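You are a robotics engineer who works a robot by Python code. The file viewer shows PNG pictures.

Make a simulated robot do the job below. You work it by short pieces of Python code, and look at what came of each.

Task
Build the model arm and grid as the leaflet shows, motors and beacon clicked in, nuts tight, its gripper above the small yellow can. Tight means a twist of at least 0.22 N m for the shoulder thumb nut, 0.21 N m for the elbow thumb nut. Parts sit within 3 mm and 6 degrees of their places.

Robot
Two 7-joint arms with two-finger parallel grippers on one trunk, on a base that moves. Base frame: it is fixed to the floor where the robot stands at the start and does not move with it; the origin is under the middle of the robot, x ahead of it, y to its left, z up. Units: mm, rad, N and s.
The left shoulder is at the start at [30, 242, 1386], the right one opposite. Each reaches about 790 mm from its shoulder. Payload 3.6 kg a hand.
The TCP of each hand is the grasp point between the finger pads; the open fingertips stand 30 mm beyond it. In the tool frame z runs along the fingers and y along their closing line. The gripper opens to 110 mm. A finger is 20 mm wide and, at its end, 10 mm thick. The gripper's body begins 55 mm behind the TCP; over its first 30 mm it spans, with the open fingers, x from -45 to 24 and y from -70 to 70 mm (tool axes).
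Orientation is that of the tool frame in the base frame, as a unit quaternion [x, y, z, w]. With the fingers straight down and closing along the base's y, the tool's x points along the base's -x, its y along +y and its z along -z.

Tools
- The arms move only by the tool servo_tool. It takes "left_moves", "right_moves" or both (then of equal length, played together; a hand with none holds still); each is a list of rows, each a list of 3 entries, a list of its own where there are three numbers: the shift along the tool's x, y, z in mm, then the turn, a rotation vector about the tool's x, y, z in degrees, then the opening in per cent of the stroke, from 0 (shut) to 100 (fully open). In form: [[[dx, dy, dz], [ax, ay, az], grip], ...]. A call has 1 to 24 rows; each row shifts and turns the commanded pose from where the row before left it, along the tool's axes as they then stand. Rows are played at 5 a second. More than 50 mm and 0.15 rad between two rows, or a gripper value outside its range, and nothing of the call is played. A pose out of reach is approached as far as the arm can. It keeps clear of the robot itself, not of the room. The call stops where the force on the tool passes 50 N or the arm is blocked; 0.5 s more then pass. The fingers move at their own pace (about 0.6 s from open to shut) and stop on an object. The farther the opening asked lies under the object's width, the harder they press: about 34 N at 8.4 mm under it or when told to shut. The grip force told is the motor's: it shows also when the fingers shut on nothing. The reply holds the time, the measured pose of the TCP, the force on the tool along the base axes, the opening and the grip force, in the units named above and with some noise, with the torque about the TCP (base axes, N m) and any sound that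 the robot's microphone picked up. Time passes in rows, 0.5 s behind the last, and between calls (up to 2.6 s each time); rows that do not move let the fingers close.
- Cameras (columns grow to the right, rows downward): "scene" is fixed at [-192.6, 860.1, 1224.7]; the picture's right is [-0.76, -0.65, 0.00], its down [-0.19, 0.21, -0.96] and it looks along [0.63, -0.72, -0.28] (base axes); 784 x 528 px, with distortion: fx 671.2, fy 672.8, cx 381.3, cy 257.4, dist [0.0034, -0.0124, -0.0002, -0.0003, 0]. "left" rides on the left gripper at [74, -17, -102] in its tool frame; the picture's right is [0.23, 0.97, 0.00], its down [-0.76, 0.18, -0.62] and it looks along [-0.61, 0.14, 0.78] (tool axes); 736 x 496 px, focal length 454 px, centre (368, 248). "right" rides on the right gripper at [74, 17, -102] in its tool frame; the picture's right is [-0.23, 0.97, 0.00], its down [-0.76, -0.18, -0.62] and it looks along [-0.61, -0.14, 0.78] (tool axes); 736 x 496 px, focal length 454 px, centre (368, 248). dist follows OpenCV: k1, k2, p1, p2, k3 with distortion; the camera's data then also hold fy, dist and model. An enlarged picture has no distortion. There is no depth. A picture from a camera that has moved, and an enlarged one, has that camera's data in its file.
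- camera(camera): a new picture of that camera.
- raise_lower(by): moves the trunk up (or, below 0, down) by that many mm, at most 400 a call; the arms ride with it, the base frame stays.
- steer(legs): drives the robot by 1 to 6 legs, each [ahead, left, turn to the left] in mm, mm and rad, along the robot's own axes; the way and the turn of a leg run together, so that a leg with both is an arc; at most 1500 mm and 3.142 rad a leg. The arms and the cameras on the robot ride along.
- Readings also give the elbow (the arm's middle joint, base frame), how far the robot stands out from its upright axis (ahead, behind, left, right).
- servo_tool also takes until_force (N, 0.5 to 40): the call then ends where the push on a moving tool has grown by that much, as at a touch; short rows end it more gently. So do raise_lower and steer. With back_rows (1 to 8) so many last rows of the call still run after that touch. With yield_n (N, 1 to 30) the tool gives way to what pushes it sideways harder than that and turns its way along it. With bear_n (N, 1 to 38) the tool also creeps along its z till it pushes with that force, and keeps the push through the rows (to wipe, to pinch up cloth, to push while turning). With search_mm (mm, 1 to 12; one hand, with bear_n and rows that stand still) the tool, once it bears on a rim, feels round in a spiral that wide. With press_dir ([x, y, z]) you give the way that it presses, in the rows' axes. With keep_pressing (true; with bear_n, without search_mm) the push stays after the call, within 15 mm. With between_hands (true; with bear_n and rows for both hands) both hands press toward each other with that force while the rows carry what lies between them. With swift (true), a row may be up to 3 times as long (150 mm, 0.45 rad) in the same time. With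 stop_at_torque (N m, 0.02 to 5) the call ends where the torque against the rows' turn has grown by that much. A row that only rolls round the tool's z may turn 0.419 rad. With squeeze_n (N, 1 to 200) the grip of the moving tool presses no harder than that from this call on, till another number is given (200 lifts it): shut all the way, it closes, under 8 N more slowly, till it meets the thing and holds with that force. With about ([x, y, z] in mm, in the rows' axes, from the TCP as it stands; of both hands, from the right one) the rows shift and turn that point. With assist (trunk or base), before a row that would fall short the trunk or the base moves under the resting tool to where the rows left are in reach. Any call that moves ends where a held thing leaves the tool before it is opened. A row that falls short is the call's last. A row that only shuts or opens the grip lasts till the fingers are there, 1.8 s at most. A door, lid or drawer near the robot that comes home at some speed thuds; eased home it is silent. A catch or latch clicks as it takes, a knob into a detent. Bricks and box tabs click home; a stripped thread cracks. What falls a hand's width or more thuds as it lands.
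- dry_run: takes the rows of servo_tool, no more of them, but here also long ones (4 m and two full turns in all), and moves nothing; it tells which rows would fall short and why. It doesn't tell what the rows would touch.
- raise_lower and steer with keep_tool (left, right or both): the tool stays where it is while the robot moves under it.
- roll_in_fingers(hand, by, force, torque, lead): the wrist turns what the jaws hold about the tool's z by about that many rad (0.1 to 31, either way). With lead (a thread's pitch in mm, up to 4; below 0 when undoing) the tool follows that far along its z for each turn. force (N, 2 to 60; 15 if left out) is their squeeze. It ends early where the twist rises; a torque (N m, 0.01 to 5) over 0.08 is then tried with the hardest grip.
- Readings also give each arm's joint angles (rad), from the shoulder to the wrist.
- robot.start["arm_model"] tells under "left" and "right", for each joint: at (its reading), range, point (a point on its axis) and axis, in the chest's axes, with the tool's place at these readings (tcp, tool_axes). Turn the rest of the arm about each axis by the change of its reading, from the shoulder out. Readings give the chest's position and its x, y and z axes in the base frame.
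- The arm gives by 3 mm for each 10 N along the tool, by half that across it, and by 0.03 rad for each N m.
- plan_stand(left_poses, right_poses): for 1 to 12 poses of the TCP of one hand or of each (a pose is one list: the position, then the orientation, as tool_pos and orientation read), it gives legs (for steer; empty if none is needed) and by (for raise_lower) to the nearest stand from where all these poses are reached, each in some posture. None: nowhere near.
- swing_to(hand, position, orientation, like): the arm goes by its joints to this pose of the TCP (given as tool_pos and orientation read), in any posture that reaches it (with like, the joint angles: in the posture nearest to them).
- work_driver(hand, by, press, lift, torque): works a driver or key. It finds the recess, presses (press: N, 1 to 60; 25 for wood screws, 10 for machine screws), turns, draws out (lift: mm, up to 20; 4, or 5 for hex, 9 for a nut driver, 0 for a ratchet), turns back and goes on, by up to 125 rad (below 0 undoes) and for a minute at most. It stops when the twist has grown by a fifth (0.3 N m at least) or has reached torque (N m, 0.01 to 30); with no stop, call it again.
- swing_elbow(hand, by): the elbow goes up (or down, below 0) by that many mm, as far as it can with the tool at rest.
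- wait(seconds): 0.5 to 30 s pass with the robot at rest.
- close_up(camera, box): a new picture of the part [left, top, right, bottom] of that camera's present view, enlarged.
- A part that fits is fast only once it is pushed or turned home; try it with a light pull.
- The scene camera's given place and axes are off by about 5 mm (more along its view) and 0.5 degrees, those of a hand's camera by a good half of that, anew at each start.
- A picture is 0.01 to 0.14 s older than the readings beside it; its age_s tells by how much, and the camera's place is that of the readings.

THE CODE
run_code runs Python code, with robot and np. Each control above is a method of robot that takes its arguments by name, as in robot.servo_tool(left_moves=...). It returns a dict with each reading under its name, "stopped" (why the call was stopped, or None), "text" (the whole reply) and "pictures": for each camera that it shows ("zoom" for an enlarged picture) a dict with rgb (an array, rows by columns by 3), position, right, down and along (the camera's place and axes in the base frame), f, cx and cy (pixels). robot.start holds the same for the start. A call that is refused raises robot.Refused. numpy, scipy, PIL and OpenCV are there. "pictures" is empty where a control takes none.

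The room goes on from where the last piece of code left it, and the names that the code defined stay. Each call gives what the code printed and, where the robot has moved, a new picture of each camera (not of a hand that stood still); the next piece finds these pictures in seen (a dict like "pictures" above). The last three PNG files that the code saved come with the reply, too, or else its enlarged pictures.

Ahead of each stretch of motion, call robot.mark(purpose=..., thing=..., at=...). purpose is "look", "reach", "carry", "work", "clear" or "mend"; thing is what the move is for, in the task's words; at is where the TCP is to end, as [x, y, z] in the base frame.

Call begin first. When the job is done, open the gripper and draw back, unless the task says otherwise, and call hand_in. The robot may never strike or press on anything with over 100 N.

Request:
begin()

```text
The code runs in /workdir/runs/start0.
clock: 0.0
left_tool_pos: [403.5, 84.7, 1177.2]
left_orientation: [0.0, 1.0, -0.001, 0.0]
left_force: [-0.2, -1.0, 0.5]
left_wrist_torque: [0.01, -0.01, 0.01]
left_gripper_width: 110.0
left_grip_force: 0.1
left_joint angles: [1.583, 0.483, -1.606, 1.864, 2.136, -1.861, 1.972]
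left_elbow: [321.2, 360.5, 1380.8]
right_tool_pos: [334.0, -240.1, 1239.5]
right_orientation: [0.0, 1.0, 0.0, 0.0]
right_force: [0.4, -0.5, -0.8]
right_wrist_torque: [-0.02, 0.01, -0.01]
right_gripper_width: 110.2
right_grip_force: 0.1
right_joint angles: [1.602, 1.052, -1.414, 2.269, -2.176, 2.087, -2.628]
right_elbow: [212.1, -497.6, 1392.9]
trunk travel left (down, up): [-500.0, 263.0]
robot x, y, heading: [-2.0, 0.1, -0.001]
stands out: [460.0, 276.0, 418.0, 563.0]
chest position: [10.8, 0.6, 1386.2]
chest axes: [[0.9996, 0.0, -0.0281], [0.0, 1.0, 0.0001], [0.0281, -0.0001, 0.9996]]
at 0 s; pictures: scene, right, left
```

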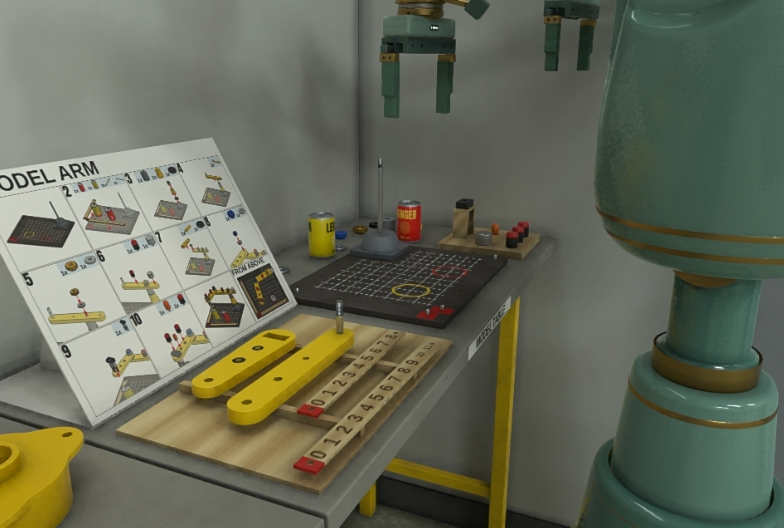

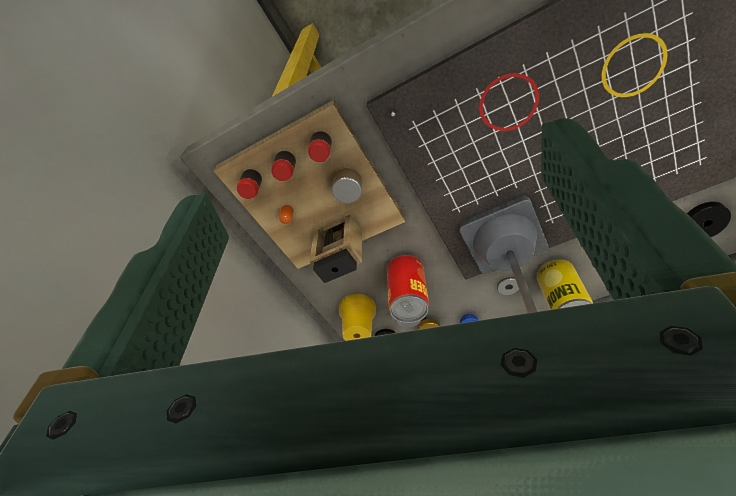

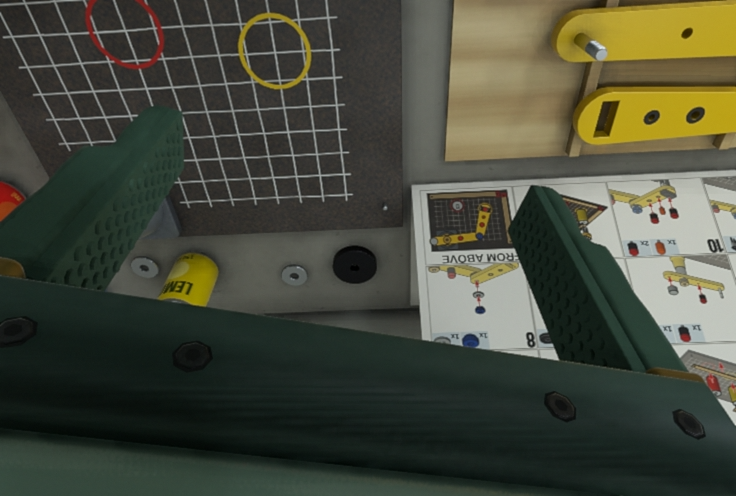

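```python
from PIL import Image
import cv2, os
print(robot.start.keys())
for k,v in robot.start['pictures'].items():
    print(k,{a:(b if a!='rgb' else b.shape) for a,b in v.items()})
def save(p,name):
    Image.fromarray(p['rgb'] if isinstance(p,dict) else p).save(name)
r=robot.close_up(camera='scene',box=[0,130,310,430])
print(r.keys()); z=r['pictures']['zoom']; print({a:(b if a!='rgb' else b.shape) for a,b in z.items()})
save(z,'a.png')
```

```text
dict_keys(['stopped', 'text', 'clock', 'left_tool_pos', 'left_orientation', 'left_force', 'left_wrist_torque', 'left_gripper_width', 'left_grip_force', 'left_joint angles', 'left_elbow', 'right_tool_pos', 'right_orientation', 'right_force', 'right_wrist_torque', 'right_gripper_width', 'right_grip_force', 'right_joint angles', 'right_elbow', 'trunk travel left (down, up)', 'robot x, y, heading', 'stands out', 'chest position', 'chest axes', 'pictures', 'arm_model'])
scene {'position': array([-192.6,  860.1, 1224.7]), 'right': array([-0.7558, -0.6548,  0.    ]), 'down': array([-0.1853,  0.2139, -0.9591]), 'along': array([ 0.6281, -0.7249, -0.283 ]), 'f': 671.2, 'cx': 381.3, 'cy': 257.4, 'fy': 672.8, 'dist': array([ 0.0034, -0.0124, -0.0002, -0.0003,  0.    ]), 'model': 'radial', 'age_s': 0.077, 'rgb': (528, 784, 3)}
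right {'position': array([ 261.4, -222.1, 1340.3]), 'right': array([ 2.261e-01,  9.740e-01, -3.000e-04]), 'down': array([ 0.7619, -0.1767,  0.6231]), 'along': array([ 0.6069, -0.1412, -0.7821]), 'f': 454.1, 'cx': 368.0, 'cy': 248.0, 'age_s': 0.043, 'rgb': (496, 736, 3)}
left {'position': array([ 330.9,   66.4, 1282.1]), 'right': array([-0.2285,  0.9736, -0.0012]), 'down': array([0.7613, 0.1794, 0.6231]), 'along': array([ 0.6068,  0.1414, -0.7822]), 'f': 454.1, 'cx': 368.0, 'cy': 248.0, 'age_s': 0.021, 'rgb': (496, 736, 3)}
dict_keys(['stopped', 'text', '1.76 times; it has an f, cx and cy of its own', 'pictures'])
{'position': array([-192.6,  860.1, 1224.7]), 'right': array([-0.7558, -0.6548,  0.    ]), 'down': array([-0.1853,  0.2139, -0.9591]), 'along': array([ 0.6281, -0.7249, -0.283 ]), 'f': 1181.6, 'cx': 712.0, 'cy': 223.6, 'age_s': 0.077, 'rgb': (527, 784, 3)}
at 0 s; pictures: a.png
```

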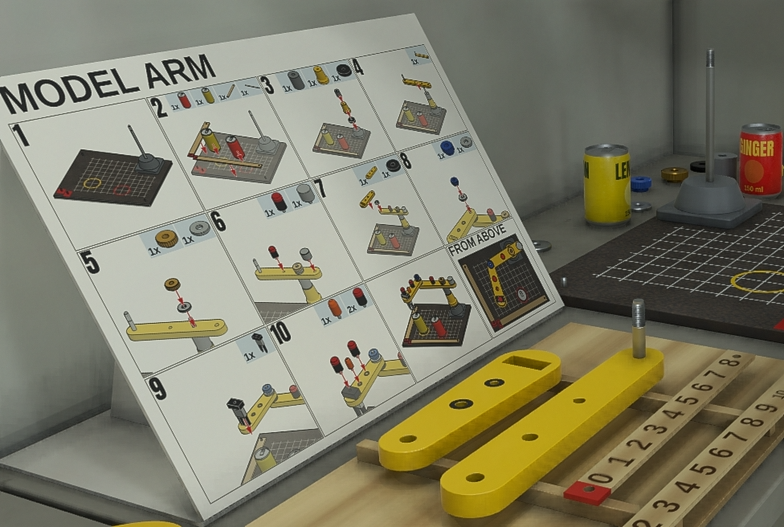

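```python
def cu(cam,cx,cy,w,name=None):
    W,H=(784,528) if cam=='scene' else (736,496)
    h=w*H/W
    l=min(max(cx-w/2,0),W-w); t=min(max(cy-h/2,0),H-h)
    r=robot.close_up(camera=cam,box=[int(round(l)),int(round(t)),int(round(l+w)),int(round(t+h))])
    z=r['pictures']['zoom']
    if name: save(z,name)
    return z
Z={}
Z['p1']=cu('scene',60,215,130,'a.png')
Z['p2']=cu('scene',115,205,130,'b.png')
Z['p3']=cu('scene',190,195,130,'c.png')
```

```text
at 0 s; pictures: a.png, b.png, c.png
```

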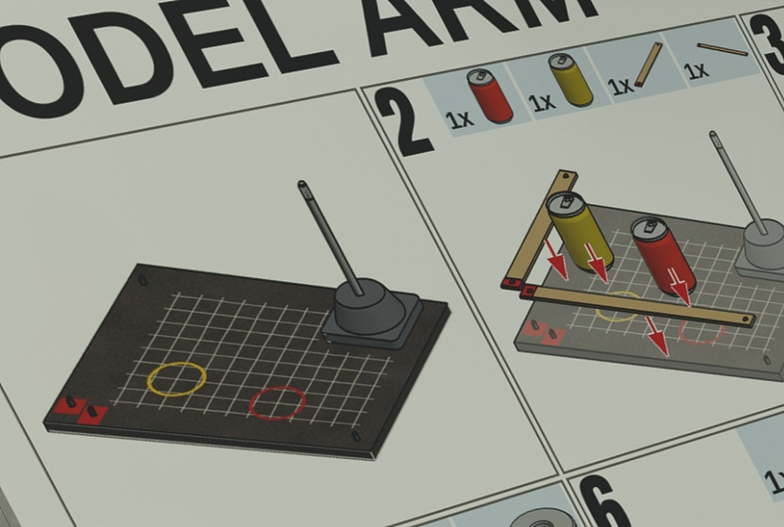

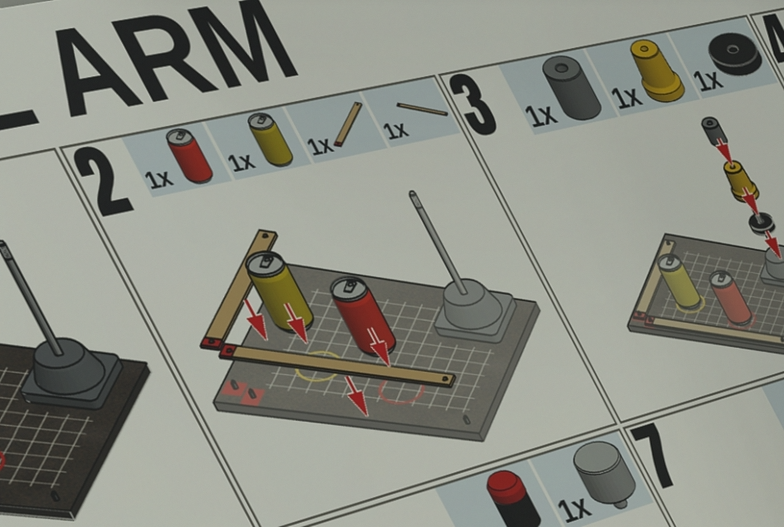

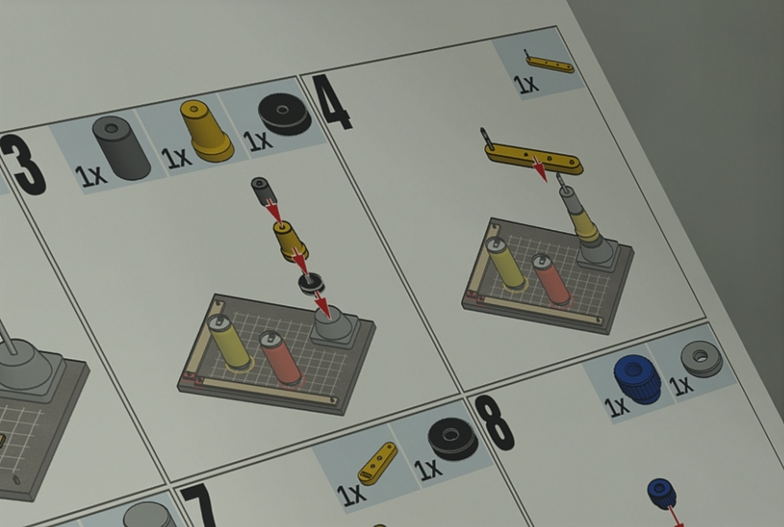

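```python
Z['p5']=cu('scene',80,295,130,'a.png')
Z['p6']=cu('scene',160,272,130,'b.png')
Z['p8']=cu('scene',225,245,130,'c.png')
```

```text
at 0 s; pictures: a.png, b.png, c.png
```

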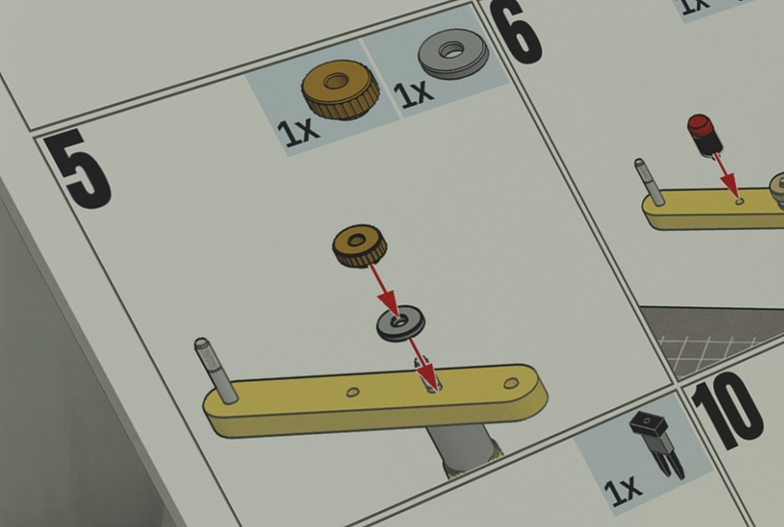

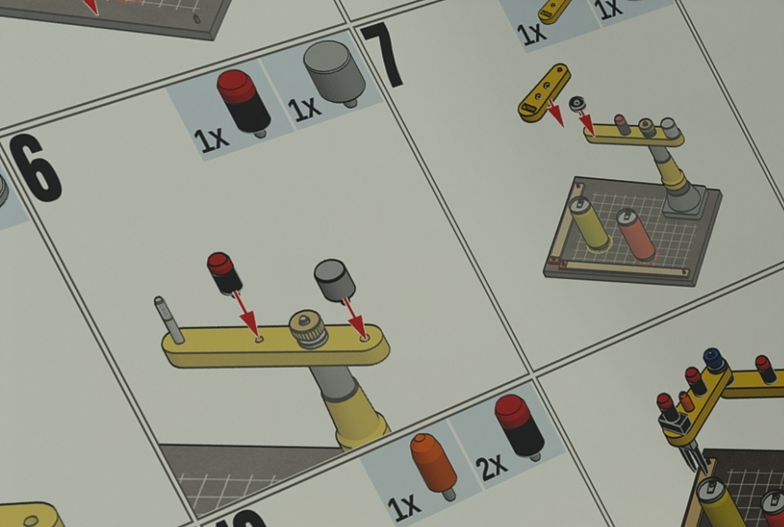

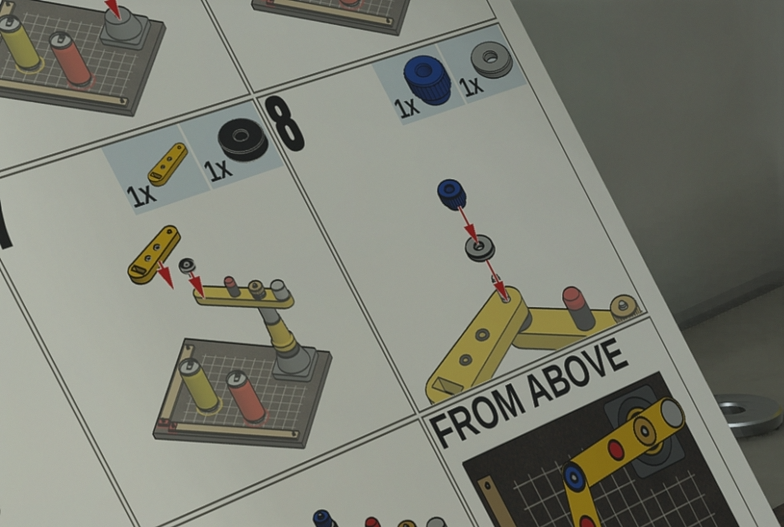

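```python
Z['p9']=cu('scene',125,365,140,'a.png')
Z['p10']=cu('scene',190,335,130,'b.png')
Z['p12']=cu('scene',245,295,130,'c.png')
```

```text
at 0 s; pictures: a.png, b.png, c.png
```

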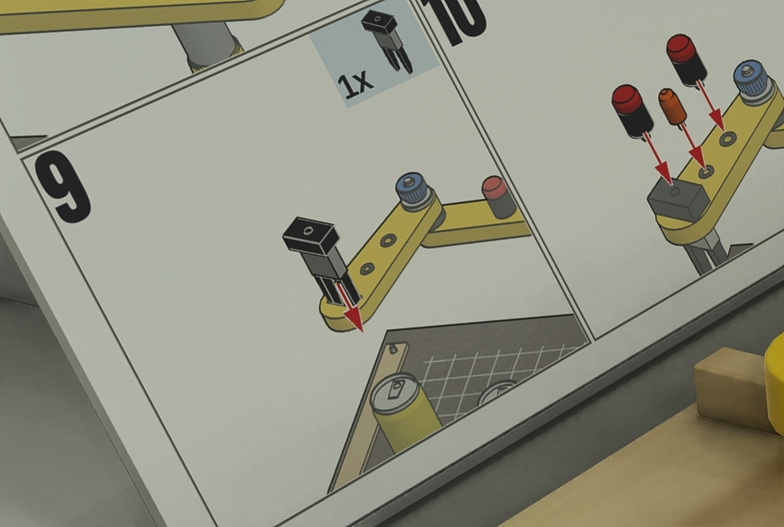

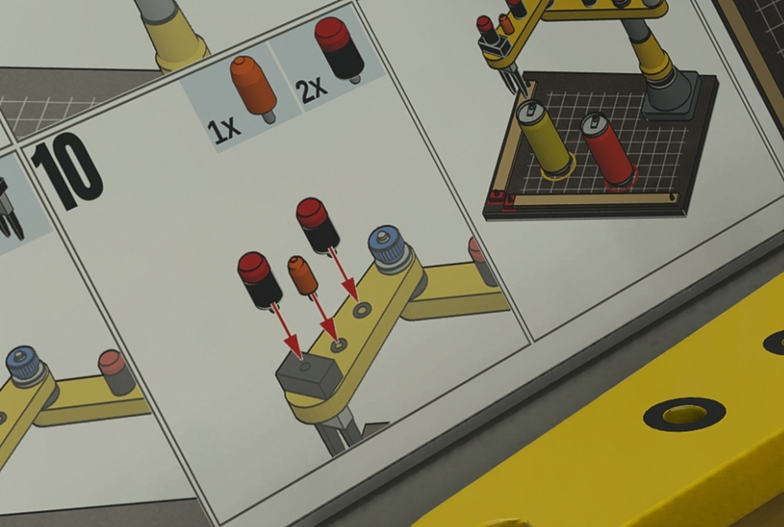

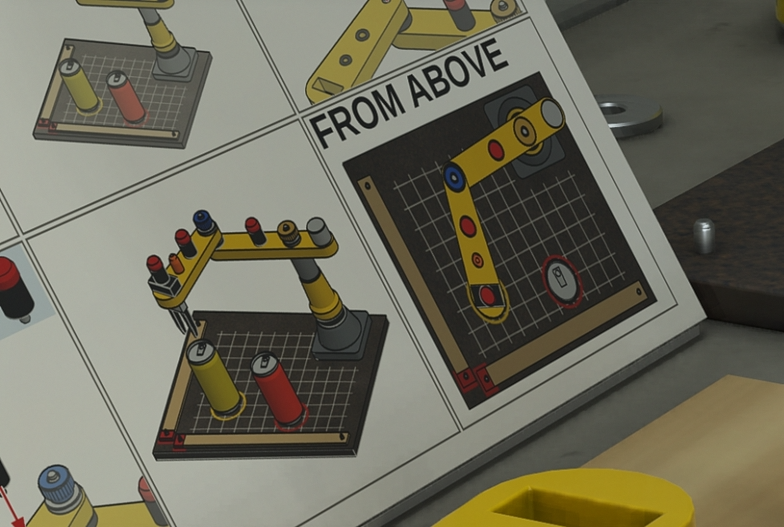

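```python
Z['s1']=cu('scene',365,225,160,'a.png')
Z['s2']=cu('scene',480,230,130,'b.png')
Z['s3']=cu('scene',400,290,260,'c.png')
```

```text
at 0 s; pictures: a.png, b.png, c.png
```

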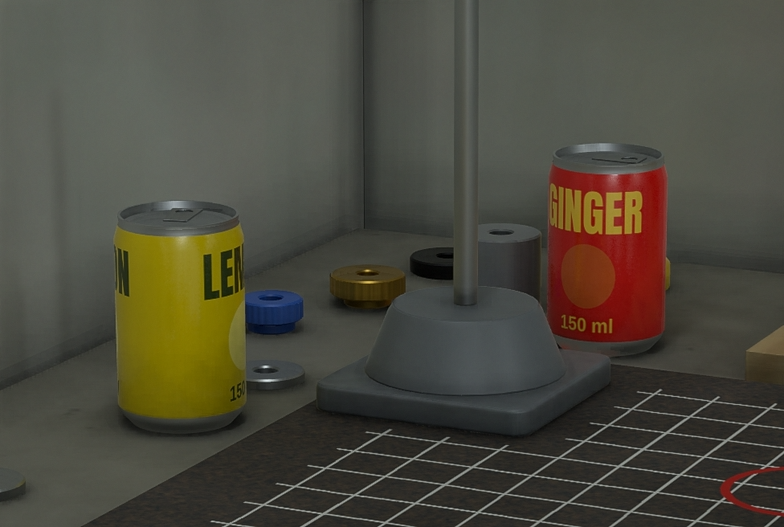

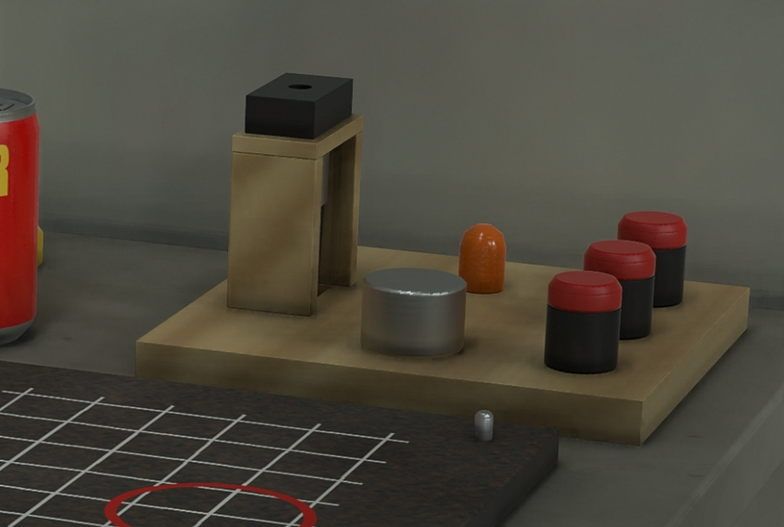

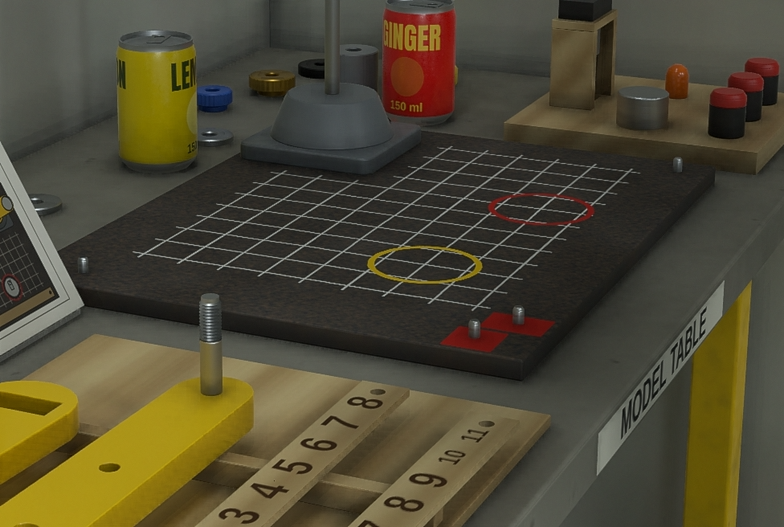

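```python
Z['s4']=cu('scene',300,385,300,'a.png')
Z['s5']=cu('scene',380,335,150,'b.png')
Z['s6']=cu('scene',290,425,170,'c.png')
```

```text
at 0 s; pictures: a.png, b.png, c.png
```

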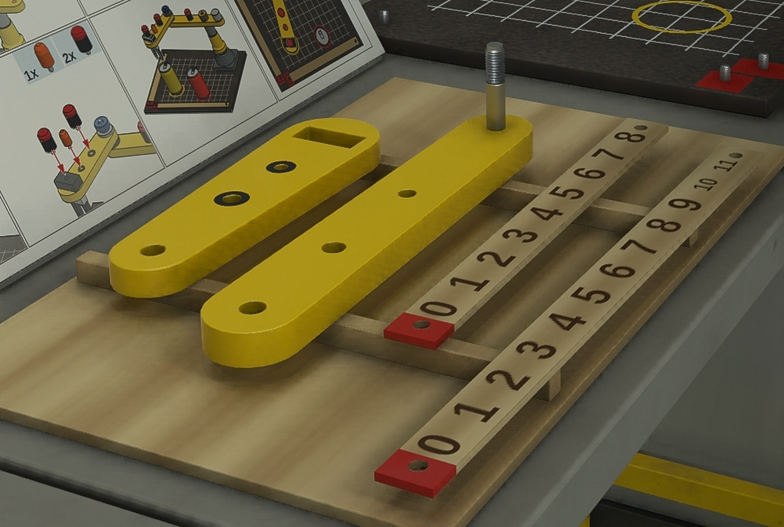

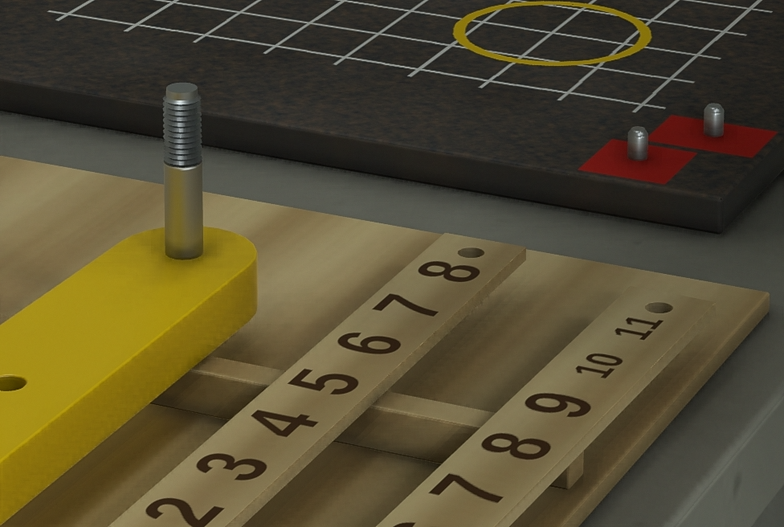

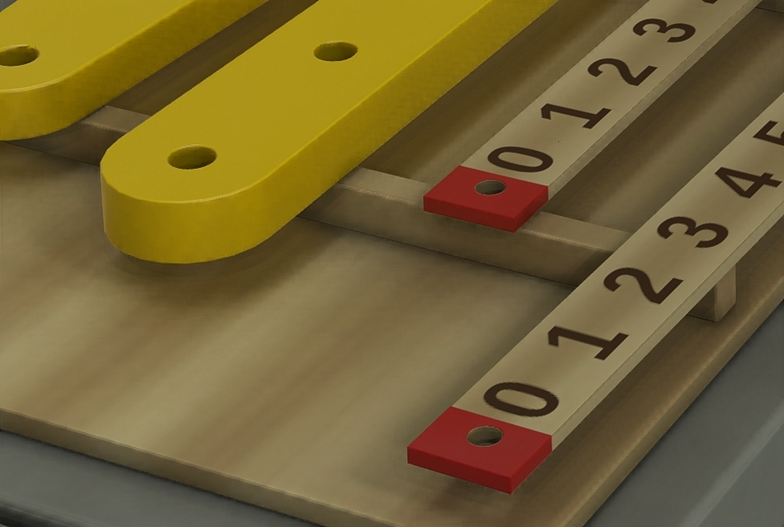

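```python
Z['r1']=cu('right',310,195,240,'a.png')
Z['r2']=cu('right',460,285,270,'b.png')
Z['l1']=cu('left',260,250,290,'c.png')
```

```text
at 0 s; pictures: a.png, b.png, c.png
```

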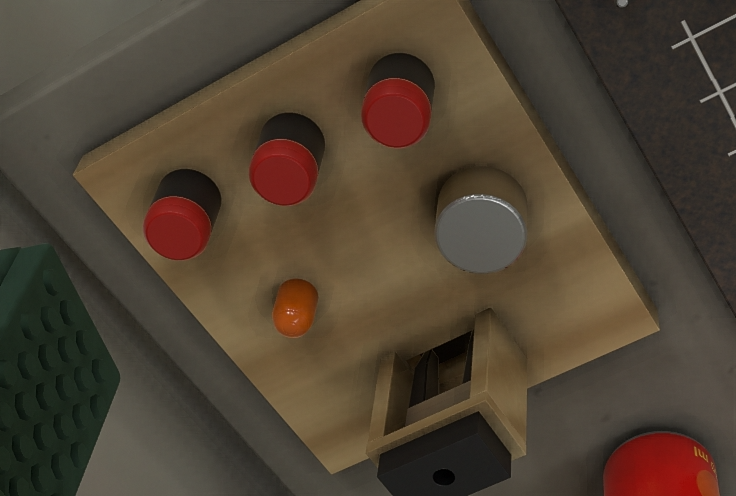

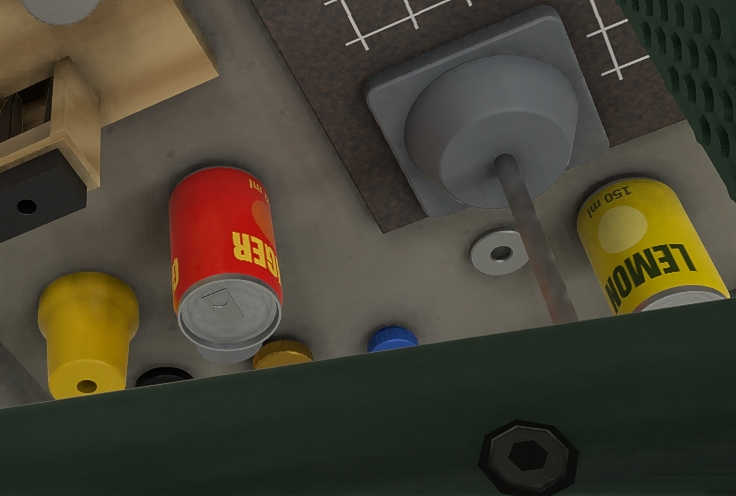

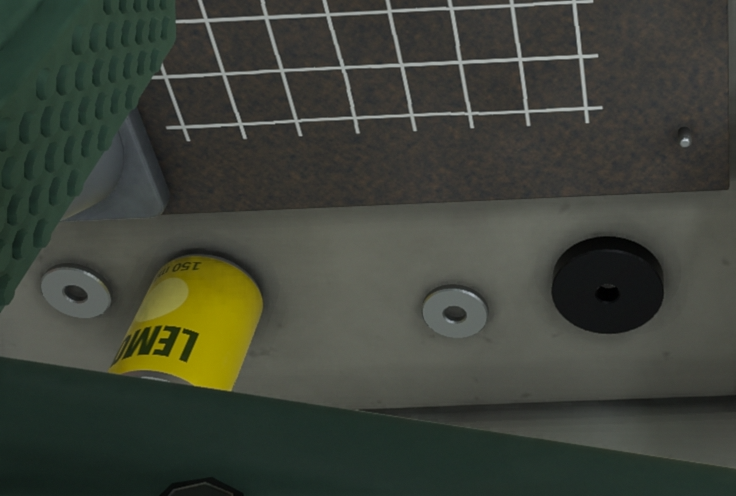

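```python
from scipy.spatial.transform import Rotation as Rot
from scipy.optimize import least_squares
np.set_printoptions(precision=2,suppress=True,linewidth=160)
def ray(p,u,v):
    if 'dist' in p and p['dist'] is not None:
        K=np.array([[p['f'],0,p['cx']],[0,p['fy'],p['cy']],[0,0,1.]])
        x,y=cv2.undistortPoints(np.array([[[u,v]]],float),K,np.array(p['dist'],float))[0,0]
    else:
        x=(u-p['cx'])/p['f']; y=(v-p['cy'])/p['f']
    d=x*np.array(p['right'])+y*np.array(p['down'])+np.array(p['along'])
    return np.array(p['position'],float),d/np.linalg.norm(d)
def onz(p,u,v,z):
    o,d=ray(p,u,v); return o+d*(z-o[2])/d[2]
def tri(*obs):
    A=np.zeros((3,3));b=np.zeros(3);R=[]
    for p,u,v in obs:
        o,d=ray(p,u,v); M=np.eye(3)-np.outer(d,d); A+=M;b+=M@o;R.append((o,M))
    X=np.linalg.solve(A,b)
    return X,np.array([np.linalg.norm(M@(X-o)) for o,M in R])
def proj(p,X):
    X=np.atleast_2d(np.array(X,float))-np.array(p['position'])
    x=X@np.array(p['right']);y=X@np.array(p['down']);z=X@np.array(p['along'])
    x=x/z;y=y/z
    if 'dist' in p and p['dist'] is not None:
        k1,k2,p1,p2,k3=p['dist']; r2=x*x+y*y; g=1+k1*r2+k2*r2**2+k3*r2**3
        x,y=x*g+2*p1*x*y+p2*(r2+2*x*x), y*g+p1*(r2+2*y*y)+2*p2*x*y
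        return np.squeeze(np.c_[p['cx']+p['f']*x,p['cy']+p['fy']*y])
    return np.squeeze(np.c_[p['cx']+p['f']*x,p['cy']+p['f']*y])
S0=robot.start['pictures']
print('pin farL top',tri((Z['p12'],705,223),(Z['l1'],685,141)))
print('pin R top',tri((Z['s2'],484,412),(S0['right'],393,114.5)))
print('motor1 top',tri((Z['s2'],585,279),(Z['r1'],396,120)))
print('motor2 top',tri((Z['s2'],620,247),(Z['r1'],283,178)))
print('motor3 top',tri((Z['s2'],653,218),(Z['r1'],177,234)))
print('cw top',tri((Z['s2'],414,281),(Z['r1'],481,235)))
print('beacon top',tri((Z['s2'],483,225),(Z['r1'],292,320)))
print('gripper hole',tri((Z['s2'],300,87),(Z['r1'],444,477)))
print('red can top',tri((Z['s1'],609,153),(Z['r2'],229,312)))
print('washerA',tri((Z['s1'],266,370),(Z['r2'],501,253),(Z['l1'],76,293)))
print('washerB',tri((Z['p12'],613,108),(Z['l1'],455,313)))
print('stud top',tri((Z['s5'],182,88),(S0['left'],600,53)))
print('yellow ring',tri((Z['s5'],552,33),(S0['left'],275,51),(S0['right'],634,65)))
print('red ring',tri((Z['s3'],541,209),(S0['left'],125,26),(S0['right'],509,101)))
print('forearm h1',tri((Z['s4'],281,167),(S0['left'],652,117)))
print('forearm h2',tri((Z['s4'],231,199),(S0['left'],696,115)))
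print('upper h',tri((Z['s4'],407,193),(S0['left'],687,33)))
print('post base',tri((Z['s1'],466,301),(Z['r2'],505,163)))
print(robot.start['arm_model'])
```

```text
pin farL top (array([603.42, 150.85, 857.43]), array([3.39, 3.39]))
pin R top (array([ 461.67, -238.96,  857.38]), array([2.5, 2.5]))
motor1 top (array([ 476.54, -326.11,  882.72]), array([2.68, 2.68]))
motor2 top (array([ 490.01, -373.81,  882.81]), array([3.01, 3.01]))
motor3 top (array([ 503.9 , -421.71,  882.5 ]), array([3., 3.]))
cw top (array([ 534.63, -309.98,  875.16]), array([2.66, 2.66]))
beacon top (array([ 557.43, -394.7 ,  875.61]), array([4.11, 4.11]))
gripper hole (array([ 606.97, -342.31,  929.06]), array([2.35, 2.35]))
red can top (array([ 700.  , -267.03,  923.5 ]), array([3.07, 3.07]))
washerA (array([ 772.45, -123.02,  840.99]), array([4.06, 2.12, 3.72]))
washerB (array([742.95,  64.53, 841.76]), array([2.92, 2.92]))
stud top (array([391.06, 264.68, 917.45]), array([4.36, 4.36]))
yellow ring (array([467.16,  14.45, 850.14]), array([5.13, 5.16, 1.12]))
red ring (array([ 476.7 , -114.24,  850.73]), array([6.52, 6.37, 1.36]))
forearm h1 (array([438.05, 367.62, 871.32]), array([3.57, 3.57]))
forearm h2 (array([426.7 , 406.48, 871.58]), array([3.5, 3.5]))
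upper h (array([366.46, 350.26, 873.45]), array([3.92, 3.92]))
post base (array([ 664.03, -127.06,  889.39]), array([1.81, 1.81]))
{'left': {'at': [1.58354, 0.48415, -1.60588, 1.86349, 2.13628, -1.85982, 1.97152], 'range': [[-1.15192, 2.96706], [-0.40143, 2.56563], [-2.56563, 2.56563], [0.03491, 2.51327], [-2.86234, 2.86234], [-2.86234, 2.86234], [-3.00197, 3.00197]], 'point': [[19.4, 173.8, 0.2], [19.4, 241.8, 0.2], [102.3, 285.4, 1.3], [309.1, 361.2, 3.0], [355.3, 276.4, 0.2], [392.6, 84.2, -5.8], [394.2, 84.2, -60.8]], 'axis': [[0.0, -1.0, 0.0001], [-0.0132, 0.0001, 0.9999], [-0.885, -0.4654, -0.0116], [-0.0032, 0.031, -0.9995], [-0.1904, 0.9812, 0.031], [-0.8115, 0.3372, 0.4772], [-0.0285, 0.0, 0.9996]], 'slides': [False, False, False, False, False, False, False], 'tcp': [398.0, 84.2, -195.8], 'tool_axes': [[-0.9996, -0.0007, -0.0285], [-0.0007, 1.0, 0.0], [0.0285, 0.0, -0.9996]]}, 'right': {'at': [1.60221, 1.05191, -1.41424, 2.26875, -2.17643, 2.08811, -2.62864], 'range': [[-1.15192, 2.96706], [-0.40143, 2.56563], [-2.56563, 2.56563], [0.03491, 2.51327], [-2.86234, 2.86234], [-2.86234, 2.86234], [-3.00197, 3.00197]], 'point': [[19.4, -173.6, 0.3], [19.4, -241.6, 0.3], [65.8, -322.9, 1.8], [198.9, -498.2, 10.6], [256.8, -422.5, 26.3], [322.3, -239.7, 51.8], [323.9, -239.7, -3.2]], 'axis': [[0.0, -1.0, 0.0001], [0.0319, -0.0001, -0.9995], [0.4956, -0.8684, 0.0159], [-0.1668, -0.0772, 0.983], [0.3345, 0.9334, 0.1301], [-0.4107, 0.7544, -0.512], [0.0282, -0.0001, -0.9996]], 'slides': [False, False, False, False, False, False, False], 'tcp': [327.7, -239.7, -138.1], 'tool_axes': [[-0.9996, 0.0, -0.0282], [0.0, 1.0, -0.0001], [0.0282, -0.0001, -0.9996]]}}
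at 0 s; pictures: none, as the robot has not moved
```

```python
for i in range(3):
    for c in ['left','right']:
        r=robot.camera(camera=c); p=r['pictures'][c]
        print(c,p['position'],np.round(p['right'],4).tolist(),np.round(p['along'],4).tolist(),p['age_s'])
print(r.keys(), r['text'])
Z['post']=cu('scene',380,195,130,'a.png')
Z['l2']=cu('left',610,80,250,'b.png')
Z['r3']=cu('right',560,105,350,'c.png')
```

```text
left [ 330.9   66.4 1282.1] [-0.2285, 0.9736, -0.0012] [0.6068, 0.1414, -0.7822] 0.021
right [ 261.4 -222.1 1340.3] [0.2261, 0.974, -0.0003] [0.6069, -0.1412, -0.7821] 0.043
left [ 330.9   66.4 1282.1] [-0.2285, 0.9736, -0.0012] [0.6068, 0.1414, -0.7822] 0.021
right [ 261.4 -222.1 1340.3] [0.2261, 0.974, -0.0003] [0.6069, -0.1412, -0.7821] 0.043
left [ 330.9   66.4 1282.1] [-0.2285, 0.9736, -0.0012] [0.6068, 0.1414, -0.7822] 0.021
right [ 261.4 -222.1 1340.3] [0.2261, 0.974, -0.0003] [0.6069, -0.1412, -0.7821] 0.043
dict_keys(['stopped', 'text', 'taken', 'pictures']) taken
at 0 s; pictures: a.png, b.png, c.png
```

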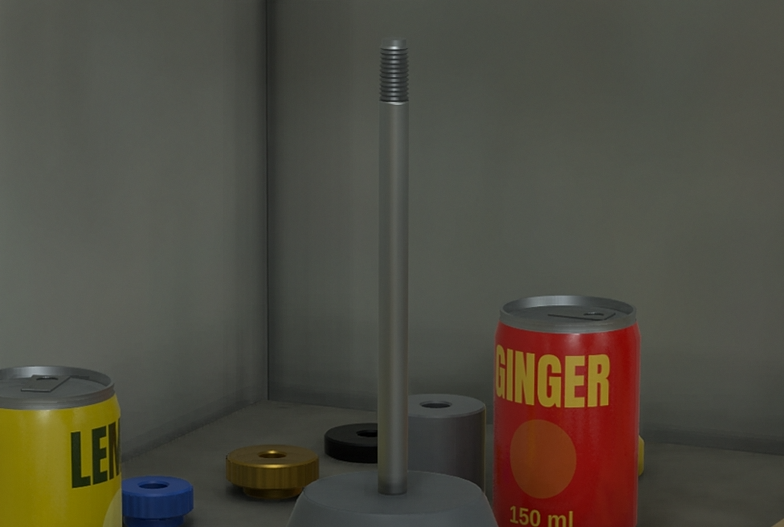

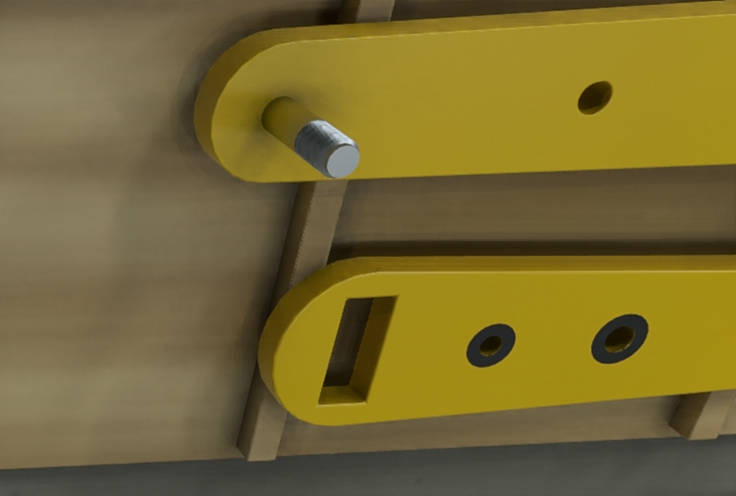

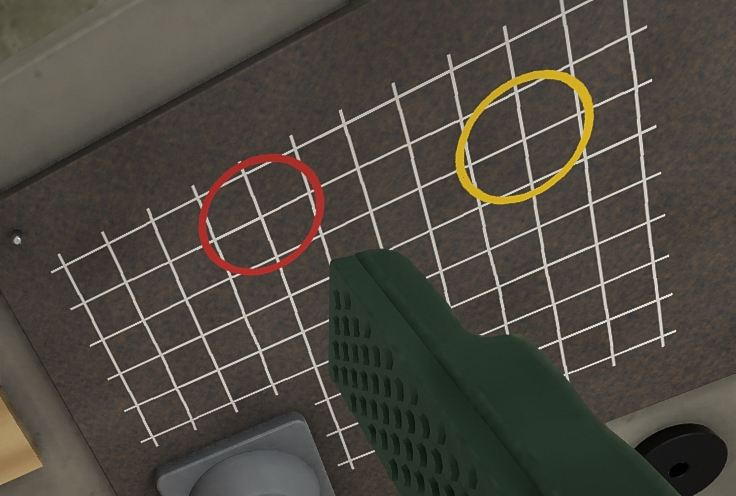

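```python
from scipy.ndimage import map_coordinates, gaussian_filter
def camT(p):
    R=np.array([p['right'],p['down'],p['along']],float).T
    U,_,Vt=np.linalg.svd(R); T=np.eye(4); T[:3,:3]=U@Vt; T[:3,3]=p['position']; return T
def withT(p,T):
    q=dict(p); q['position']=T[:3,3].copy(); q['right']=T[:3,0].copy(); q['down']=T[:3,1].copy(); q['along']=T[:3,2].copy(); return q
def se3(x):
    T=np.eye(4); T[:3,:3]=Rot.from_rotvec(x[3:6]).as_matrix(); T[:3,3]=x[:3]; return T
def unse3(T): return np.r_[T[:3,3],Rot.from_matrix(T[:3,:3]).as_rotvec()]
inv=np.linalg.inv
def boardT(x,y,z,phi):
    T=np.eye(4); T[:3,0]=[np.sin(phi),-np.cos(phi),0]; T[:3,1]=[np.cos(phi),np.sin(phi),0]; T[:3,3]=[x,y,z]; return T
ph=np.radians(15.6); B0=boardT(0,0,850,ph); B0[:2,3]=np.array([467.2,14.5])-50*B0[:2,0]-50*B0[:2,1]
def gridsamples():
    P=[];D=[]
    for i in range(12):
        for j in range(8):
            if i>=8 and j>=5: continue
            for t in (0.3,0.5,0.7): P.append([25*i,25*(j+t),0]);D.append([0,1,0])
    for j in range(9):
        for i in range(11):
            if i>=7 and j>=6: continue
            for t in (0.3,0.5,0.7): P.append([25*(i+t),25*j,0]);D.append([1,0,0])
    return np.array(P,float),np.array(D,float)
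GP,GD=gridsamples()
def ridge_obs(p,Tbc,rng_mm):
    q=withT(p,Tbc); g=gaussian_filter(p['rgb'].astype(float).min(axis=2),0.6); H,W=g.shape
    ok=((GP-Tbc[:3,3])@Tbc[:3,2])>30
    P=GP[ok];D=GD[ok]
    a=proj(q,P); b=proj(q,P+D); c=proj(q,P+np.cross(D,[0,0,1.]))
    t=b-a; t/=np.linalg.norm(t,axis=1)[:,None]; n=np.c_[-t[:,1],t[:,0]]; sc=np.abs(((c-a)*n).sum(1))
    out=[]
    for k in range(len(P)):
        R=max(rng_mm*sc[k],3.5)
        if not(R+3<a[k,0]<W-R-3 and R+3<a[k,1]<H-R-3): continue
        s=np.arange(-R,R+.01,0.25)
        pr=np.mean([map_coordinates(g,[a[k,1]+s*n[k,1]+e*t[k,1],a[k,0]+s*n[k,0]+e*t[k,0]],order=1) for e in(-2,-1,0,1,2)],axis=0)
        m=pr.argmax(); base=max(pr[0],pr[-1])
        if pr[m]-base<30: continue
        thr=base+0.35*(pr[m]-base); lo=m;hi=m
        while lo>0 and pr[lo-1]>thr: lo-=1
        while hi<len(s)-1 and pr[hi+1]>thr: hi+=1
        if (hi-lo)*0.25>max(2.6*sc[k],4.5): continue
        w=pr[lo:hi+1]-thr; s0=(w*s[lo:hi+1]).sum()/w.sum()
        out.append(np.r_[P[k],a[k]+s0*n[k],n[k]])
    return np.array(out).reshape(-1,7)
def fitgrid(ps,Tbc,rngs=(6,3,2.5),verbose=True):
    if isinstance(ps,dict): ps=[ps]
    for rg in rngs:
        O=[ridge_obs(p,Tbc,rg) for p in ps]
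        def res(x):
            T=Tbc@se3(x)
            return np.concatenate([((np.atleast_2d(proj(withT(p,T),o[:,:3]))-o[:,3:5])*o[:,5:7]).sum(1) for p,o in zip(ps,O) if len(o)])
        s=least_squares(res,np.zeros(6),loss='cauchy',f_scale=0.5,x_scale=[1,1,1,.003,.003,.003]); Tbc=Tbc@se3(s.x)
    r=res(np.zeros(6))
    if verbose: print('n',len(r),'med|r|',np.median(np.abs(r)).round(3),'inl',(np.abs(r)<1).mean().round(2))
    return Tbc,O
def pnp(p,T0,pts):
    X=np.array([[25*i,25*j,0] for i,j,u,v in pts],float); uv=np.array([[u,v] for i,j,u,v in pts],float)
    s=least_squares(lambda x:np.r_[(proj(withT(p,T0@se3(x)),X)-uv).ravel(),x[:3]/5,x[3:]*100],np.zeros(6)); return T0@se3(s.x)
Tb={}
Tb['right']=pnp(Z['r3'],inv(B0)@camT(Z['r3']),[(11,0,63,267),(0,8,662,336),(7,1,262,214),(2,2,525,137),(11,5,153,437)])
Tb['left']=pnp(S0['left'],inv(B0)@camT(S0['left']),[(0,8,347,198),(2,2,275,51),(7,1,125,26),(7,8,186,204)])
Tb['scene']=pnp(Z['s3'],inv(B0)@camT(Z['s3']),[(0,0,480,305),(0,8,140,253),(11,0,628,171),(2,2,424,264),(7,1,541,209)])
pics={'right':[cu('right',480,150,200),cu('right',630,90,220),cu('right',640,170,180)],
      'left':[cu('left',110,75,220),cu('left',270,75,220),cu('left',270,170,200)],
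      'scene':[cu('scene',365,280,130),cu('scene',430,280,130)]}
OB={}
for c in pics:
    Tb[c],OB[c]=fitgrid(pics[c],Tb[c])
    Bc=camT(S0[c])@inv(Tb[c]); print(c,'board in base by this cam',Bc[:3,3],np.degrees(Rot.from_matrix(Bc[:3,:3]).as_euler('xyz')),'cam in board',Tb[c][:3,3])
save(pics['scene'][1],'a.png')
```

```text
n 497 med|r| 0.507 inl 0.76
right board in base by this cam [403.18  46.63 857.26] [ -0.19  -0.08 -74.18] cam in board [ 220.58 -211.25  482.04]
n 545 med|r| 0.604 inl 0.72
left board in base by this cam [400.06  45.98 859.78] [ -0.14  -0.22 -73.74] cam in board [-37.33 -61.74 422.32]
n 743 med|r| 0.226 inl 0.94
scene board in base by this cam [401.5   61.4  855.23] [  0.17   0.2  -73.74] cam in board [-934.37 -345.6   367.28]
at 0 s; pictures: a.png
```

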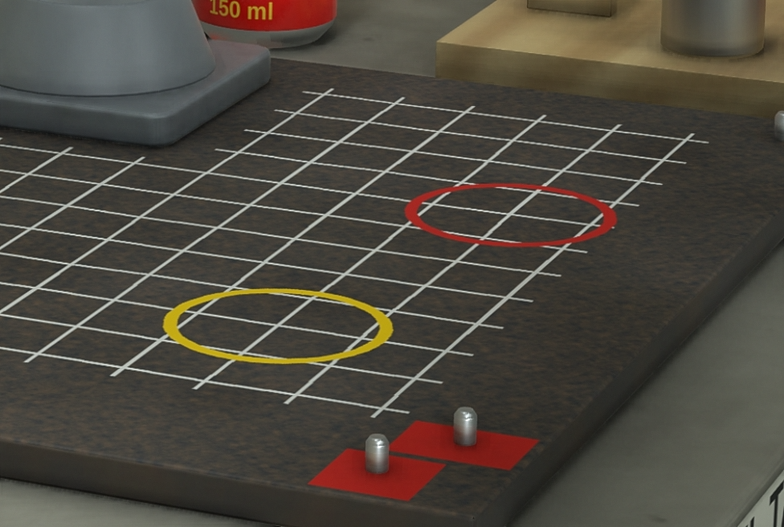

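```python
for c in pics:
    for p,o in zip(pics[c],OB[c]):
        q=withT(p,Tb[c]); 
        X=np.array([onz(q,u,v,0) for u,v in o[:,3:5]]); d=X-o[:,:3]
        vert=np.abs(o[:,0]/25-np.round(o[:,0]/25))<1e-6
        print(c,p['f'],p['cx'],p['cy'],p['rgb'].shape)
        print('  i',{int(i):round(float(np.median(d[vert&(o[:,0]==25*i),0])),2) for i in range(12) if (vert&(o[:,0]==25*i)).sum()>2})
        print('  j',{int(j):round(float(np.median(d[~vert&(o[:,1]==25*j),1])),2) for j in range(9) if (~vert&(o[:,1]==25*j)).sum()>2})
save(pics['left'][1],'a.png')
```

```text
right 1671.2 -44.2 608.6 (496, 736, 3)
  i {5: -0.29, 6: 0.47, 7: 0.11, 8: 0.17, 9: 0.06, 10: -0.06, 11: -0.04}
  j {0: 0.1, 1: -0.07, 2: -0.21, 3: 0.09, 4: 0.06, 5: -0.14}
right 1519.3 -495.1 776.6 (496, 736, 3)
  i {0: -0.17, 1: 0.09, 2: 0.03, 3: -0.06, 4: 0.06, 5: -0.25, 6: 0.4, 7: -0.1}
  j {0: 0.18, 1: -0.23, 2: -0.13, 3: -0.44, 4: 0.21, 5: -0.2, 6: 0.12, 7: -0.09}
right 1846.3 -737.8 565.1 (496, 736, 3)
  i {0: -0.29, 1: 0.1, 2: -0.02, 3: -0.1, 4: 0.04}
  j {3: -0.11, 4: 0.48, 5: -0.19, 6: 0.18, 7: -0.02, 8: 0.4}
left 1519.3 1231.1 826.8 (496, 736, 3)
  i {4: -0.09, 5: -0.15, 6: 0.24, 7: -0.06, 8: 0.07, 9: 0.07, 10: -0.01, 11: -0.05}
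  j {1: -0.13, 2: -0.25, 3: 0.07, 4: 0.0, 5: -0.01}
left 1519.3 695.9 826.8 (496, 736, 3)
  i {0: 0.06, 1: 0.08, 2: 0.11, 3: -0.01, 4: 0.07, 5: -0.13, 6: 0.27}
  j {1: -0.37, 2: -0.11, 3: -0.37, 4: 0.25, 5: -0.13}
left 1671.2 728.6 535.0 (496, 736, 3)
  i {0: -0.0, 1: 0.12, 2: -0.02, 3: -0.23, 4: 0.02, 5: 0.18, 6: 0.11, 7: -0.06}
  j {4: 0.29, 5: -0.09, 6: 0.07, 7: -0.02, 8: 0.06}
scene 4025.2 489.6 128.2 (527, 784, 3)
  i {0: -0.04, 1: 0.07, 2: -0.03, 3: -0.15, 4: 0.02, 5: -0.12, 6: 0.1, 7: 0.06, 8: 0.21, 9: -0.3, 10: -0.45, 11: 0.15}
  j {1: 0.04, 2: -0.08, 3: -0.18, 4: 0.07, 5: -0.17, 6: 0.03, 7: -0.1, 8: 0.14}
scene 4025.2 99.8 128.2 (527, 784, 3)
  i {0: -0.08, 1: 0.07, 2: 0.1, 3: -0.07, 4: 0.02, 5: -0.13, 6: 0.1, 7: 0.03, 8: 0.07, 9: 0.05, 10: -0.06, 11: -0.05}
  j {0: 0.08, 1: -0.15, 2: -0.06, 3: -0.04, 4: 0.09, 5: -0.08, 6: 0.04, 7: 0.09}
at 0 s; pictures: a.png
```

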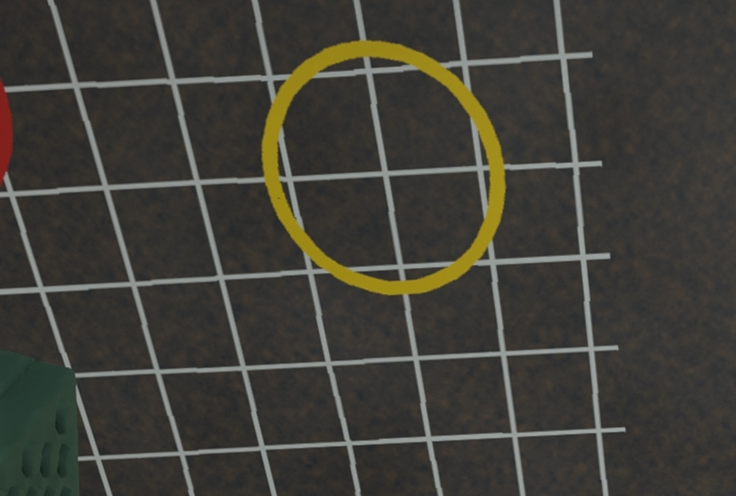

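```python
PITCH=25.5
B=boardT(404.5,50.5,850.5,np.radians(16.1))
TC={}
for c in Tb:
    T=Tb[c].copy(); T[:3,3]*=PITCH/25; TC[c]=T
    print(c,'given->fitted',unse3(inv(camT(S0[c]))@B@T)*np.r_[1,1,1,57.3,57.3,57.3])
def cal(k):
    p=Z[k] if k in Z else S0[k]
    c=[c for c in S0 if np.allclose(S0[c]['position'],p['position'],atol=1)][0]
    return withT(p,TC[c])
def T_(name,*obs):
    X,e=tri(*[(cal(k),u,v) for k,u,v in obs]); print(f'{name:14s}',X,'base',(B@np.r_[X,1])[:3],'err',e); return X
def P_(name,k,u,v,z):
    X=onz(cal(k),u,v,z); print(f'{name:14s}',X,'base',(B@np.r_[X,1])[:3]); return X
T_('pin farL',('p12',705,223),('l1',685,141))
T_('pin R',('s2',484,412),('r3',17,240))
T_('motor1',('s2',585,279),('r1',396,120));T_('motor2',('s2',620,247),('r1',283,178));T_('motor3',('s2',653,218),('r1',177,234))
T_('cw',('s2',414,281),('r1',481,235));T_('beacon',('s2',483,225),('r1',292,320));T_('grip hole',('s2',300,87),('r1',444,477))
T_('red can',('s1',609,153),('r2',229,312))
T_('washerA',('s1',266,370),('r2',501,253),('l1',76,293));T_('washerB',('p12',613,108),('l1',455,313))
T_('stud top',('s5',182,88),('l2',343,160));T_('stud base',('s5',183,251),('l2',281,115))
T_('fore h1',('s4',281,167),('l2',491,345));T_('fore h2',('s4',231,199),('l2',620,339));T_('upper h',('s4',407,193),('l2',595,97))
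T_('post base',('s1',466,301),('r2',505,163))
P_('pin L0','s5',638,155,0);P_('pin L1','s5',714,132,0)
P_('discL','l1',608,293,-2)
P_('yellow can','s1',178,212,76)
P_('sleeve top','r2',87,386,50)
for n,u,v,z in[('blue',270,297,3),('brass',368,273,3),('disc2',445,257,-3),('spacer',501,233,25)]: P_(n,'s1',u,v,z)
for n,k,u,v,z in [('short red','s6',490,187,8),('short end','s5',471,253,8),('long red','s6',484,436,8),('long end','s5',659,307,8),('up cw hole','s6',192,157,23),('up post hole','s6',336,50,23),('fore elbow','s4',153,250,21)]: P_(n,k,u,v,z)
for n,k,u,v,z in [('tbl front','scene',325,516,-12),('tbl front2','scene',553,238,-12),('tbl back','s1',364,228,-12),('brd FL','s5',720,200,0),('brd BL','l1',729,188,0),('brd BR','r2',384,234,0),('brd FR','s2',558,428,0),('leaflet corner','left',412,185,-10),('leaflet c2','scene',92,425,-10)]: P_(n,k,u,v,z)
```

```text
right given->fitted [-3.58  0.59 -1.93 -0.12  0.3  -0.12]
left given->fitted [ 2.56  1.99  2.65 -0.13  0.08  0.27]
scene given->fitted [-1.    2.47 -9.85  0.11  0.22 -0.18]
pin farL       [-43.44 218.26   8.42] base [602.15 152.77 858.92] err [0.13 0.13]
pin R          [295.32 -28.58   8.75] base [ 458.94 -241.16  859.25] err [0.02 0.02]
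motor1         [383.05 -38.51  34.81] base [ 473.72 -328.21  885.31] err [0.18 0.18]
motor2         [432.32 -38.9   35.23] base [ 487.02 -375.66  885.73] err [0.02 0.02]
motor3         [481.8  -38.94  35.27] base [ 500.69 -423.2   885.77] err [0.21 0.21]
cw             [383.3   21.79  27.4 ] base [ 531.73 -311.72  877.9 ] err [0.07 0.07]
beacon         [470.41  19.96  28.44] base [ 554.13 -395.93  878.94] err [1.1 1.1]
grip hole      [433.5  81.9  82.1] base [ 603.4  -343.28  932.6 ] err [0.09 0.09]
red can        [386.88 192.4   76.22] base [ 696.64 -267.86  926.72] err [0.89 0.89]
washerA        [266.75 304.17  -7.59] base [ 770.72 -121.44  842.91] err [0.23 0.23 0.34]
washerB        [ 77.03 326.69  -6.32] base [739.74  67.08 844.18] err [0.27 0.27]
stud top       [-211.78   47.6    67.83] base [391.5  267.18 918.33] err [0.18 0.18]
stud base      [-212.27   47.81   22.87] base [391.57 267.7  873.37] err [0.25 0.25]
fore h1        [-296.84  121.89   20.52] base [439.3  369.5  871.02] err [0.29 0.29]
fore h2        [-337.34  122.1    20.48] base [428.26 408.47 870.98] err [0.32 0.32]
upper h        [-300.46   47.94   22.57] base [367.24 352.47 873.07] err [0.16 0.16]
post base      [242.97 197.45  41.05] base [ 661.59 -128.18  891.55] err [0.29 0.29]
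pin L0         [-41.4  -14.48   0.  ] base [379.1   86.26 850.5 ]
pin L1         [-13.48 -28.48   0.  ] base [373.4   55.55 850.5 ]
discL          [ -2.51 314.07  -2.  ] base [705.56 140.01 848.5 ]
yellow can     [201.51 309.24  76.  ] base [757.49 -57.35 926.5 ]
sleeve top     [489.   231.32  50.  ] base [ 762.36 -355.17  900.5 ]
blue           [346.42 344.47   3.  ] base [ 831.53 -186.81  853.5 ]
brass          [407.77 324.36   3.  ] base [ 829.22 -251.32  853.5 ]
disc2          [475.9  315.79  -3.  ] base [ 839.87 -319.17  847.5 ]
spacer         [425.31 263.01  25.  ] base [ 775.14 -285.19  875.5 ]
short red      [-383.37   -8.14    8.  ] base [290.37 416.57 858.5 ]
short end      [-149.05   -6.92    8.  ] base [356.52 191.79 858.5 ]
long red       [-473.5  -59.5    8. ] base [216.02 488.93 858.5 ]
long end       [-161.42  -65.88    8.  ] base [296.44 187.32 858.5 ]
up cw hole     [-423.84   47.66   23.  ] base [332.76 470.93 873.5 ]
up post hole   [-363.25   47.55   23.  ] base [349.45 412.69 873.5 ]
fore elbow     [-396.3   120.37   21.  ] base [410.25 464.64 871.5 ]
tbl front      [-513.03  -97.54  -12.  ] base [168.51 516.36 838.5 ]
tbl front2     [557.92 -92.08 -12.  ] base [ 470.75 -511.08  838.5 ]
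tbl back       [550.67 397.66 -12.  ] base [ 939.27 -368.3   838.5 ]
brd FL         [-64.9  -48.69  -0.  ] base [339.73  99.36 850.5 ]
brd BL         [-63.15 251.14   0.  ] base [628.28 180.82 850.5 ]
brd BR         [317.17 251.9   -0.  ] base [ 734.47 -184.38  850.5 ]
brd FR         [317.01 -48.21   0.  ] base [ 446.1  -267.44  850.5 ]
leaflet corner [-74.5  201.91 -10.  ] base [577.83 178.07 840.5 ]
leaflet c2     [-488.95  207.99  -10.  ] base [468.74 577.95 840.5 ]
at 0 s; pictures: none, as the robot has not moved
```

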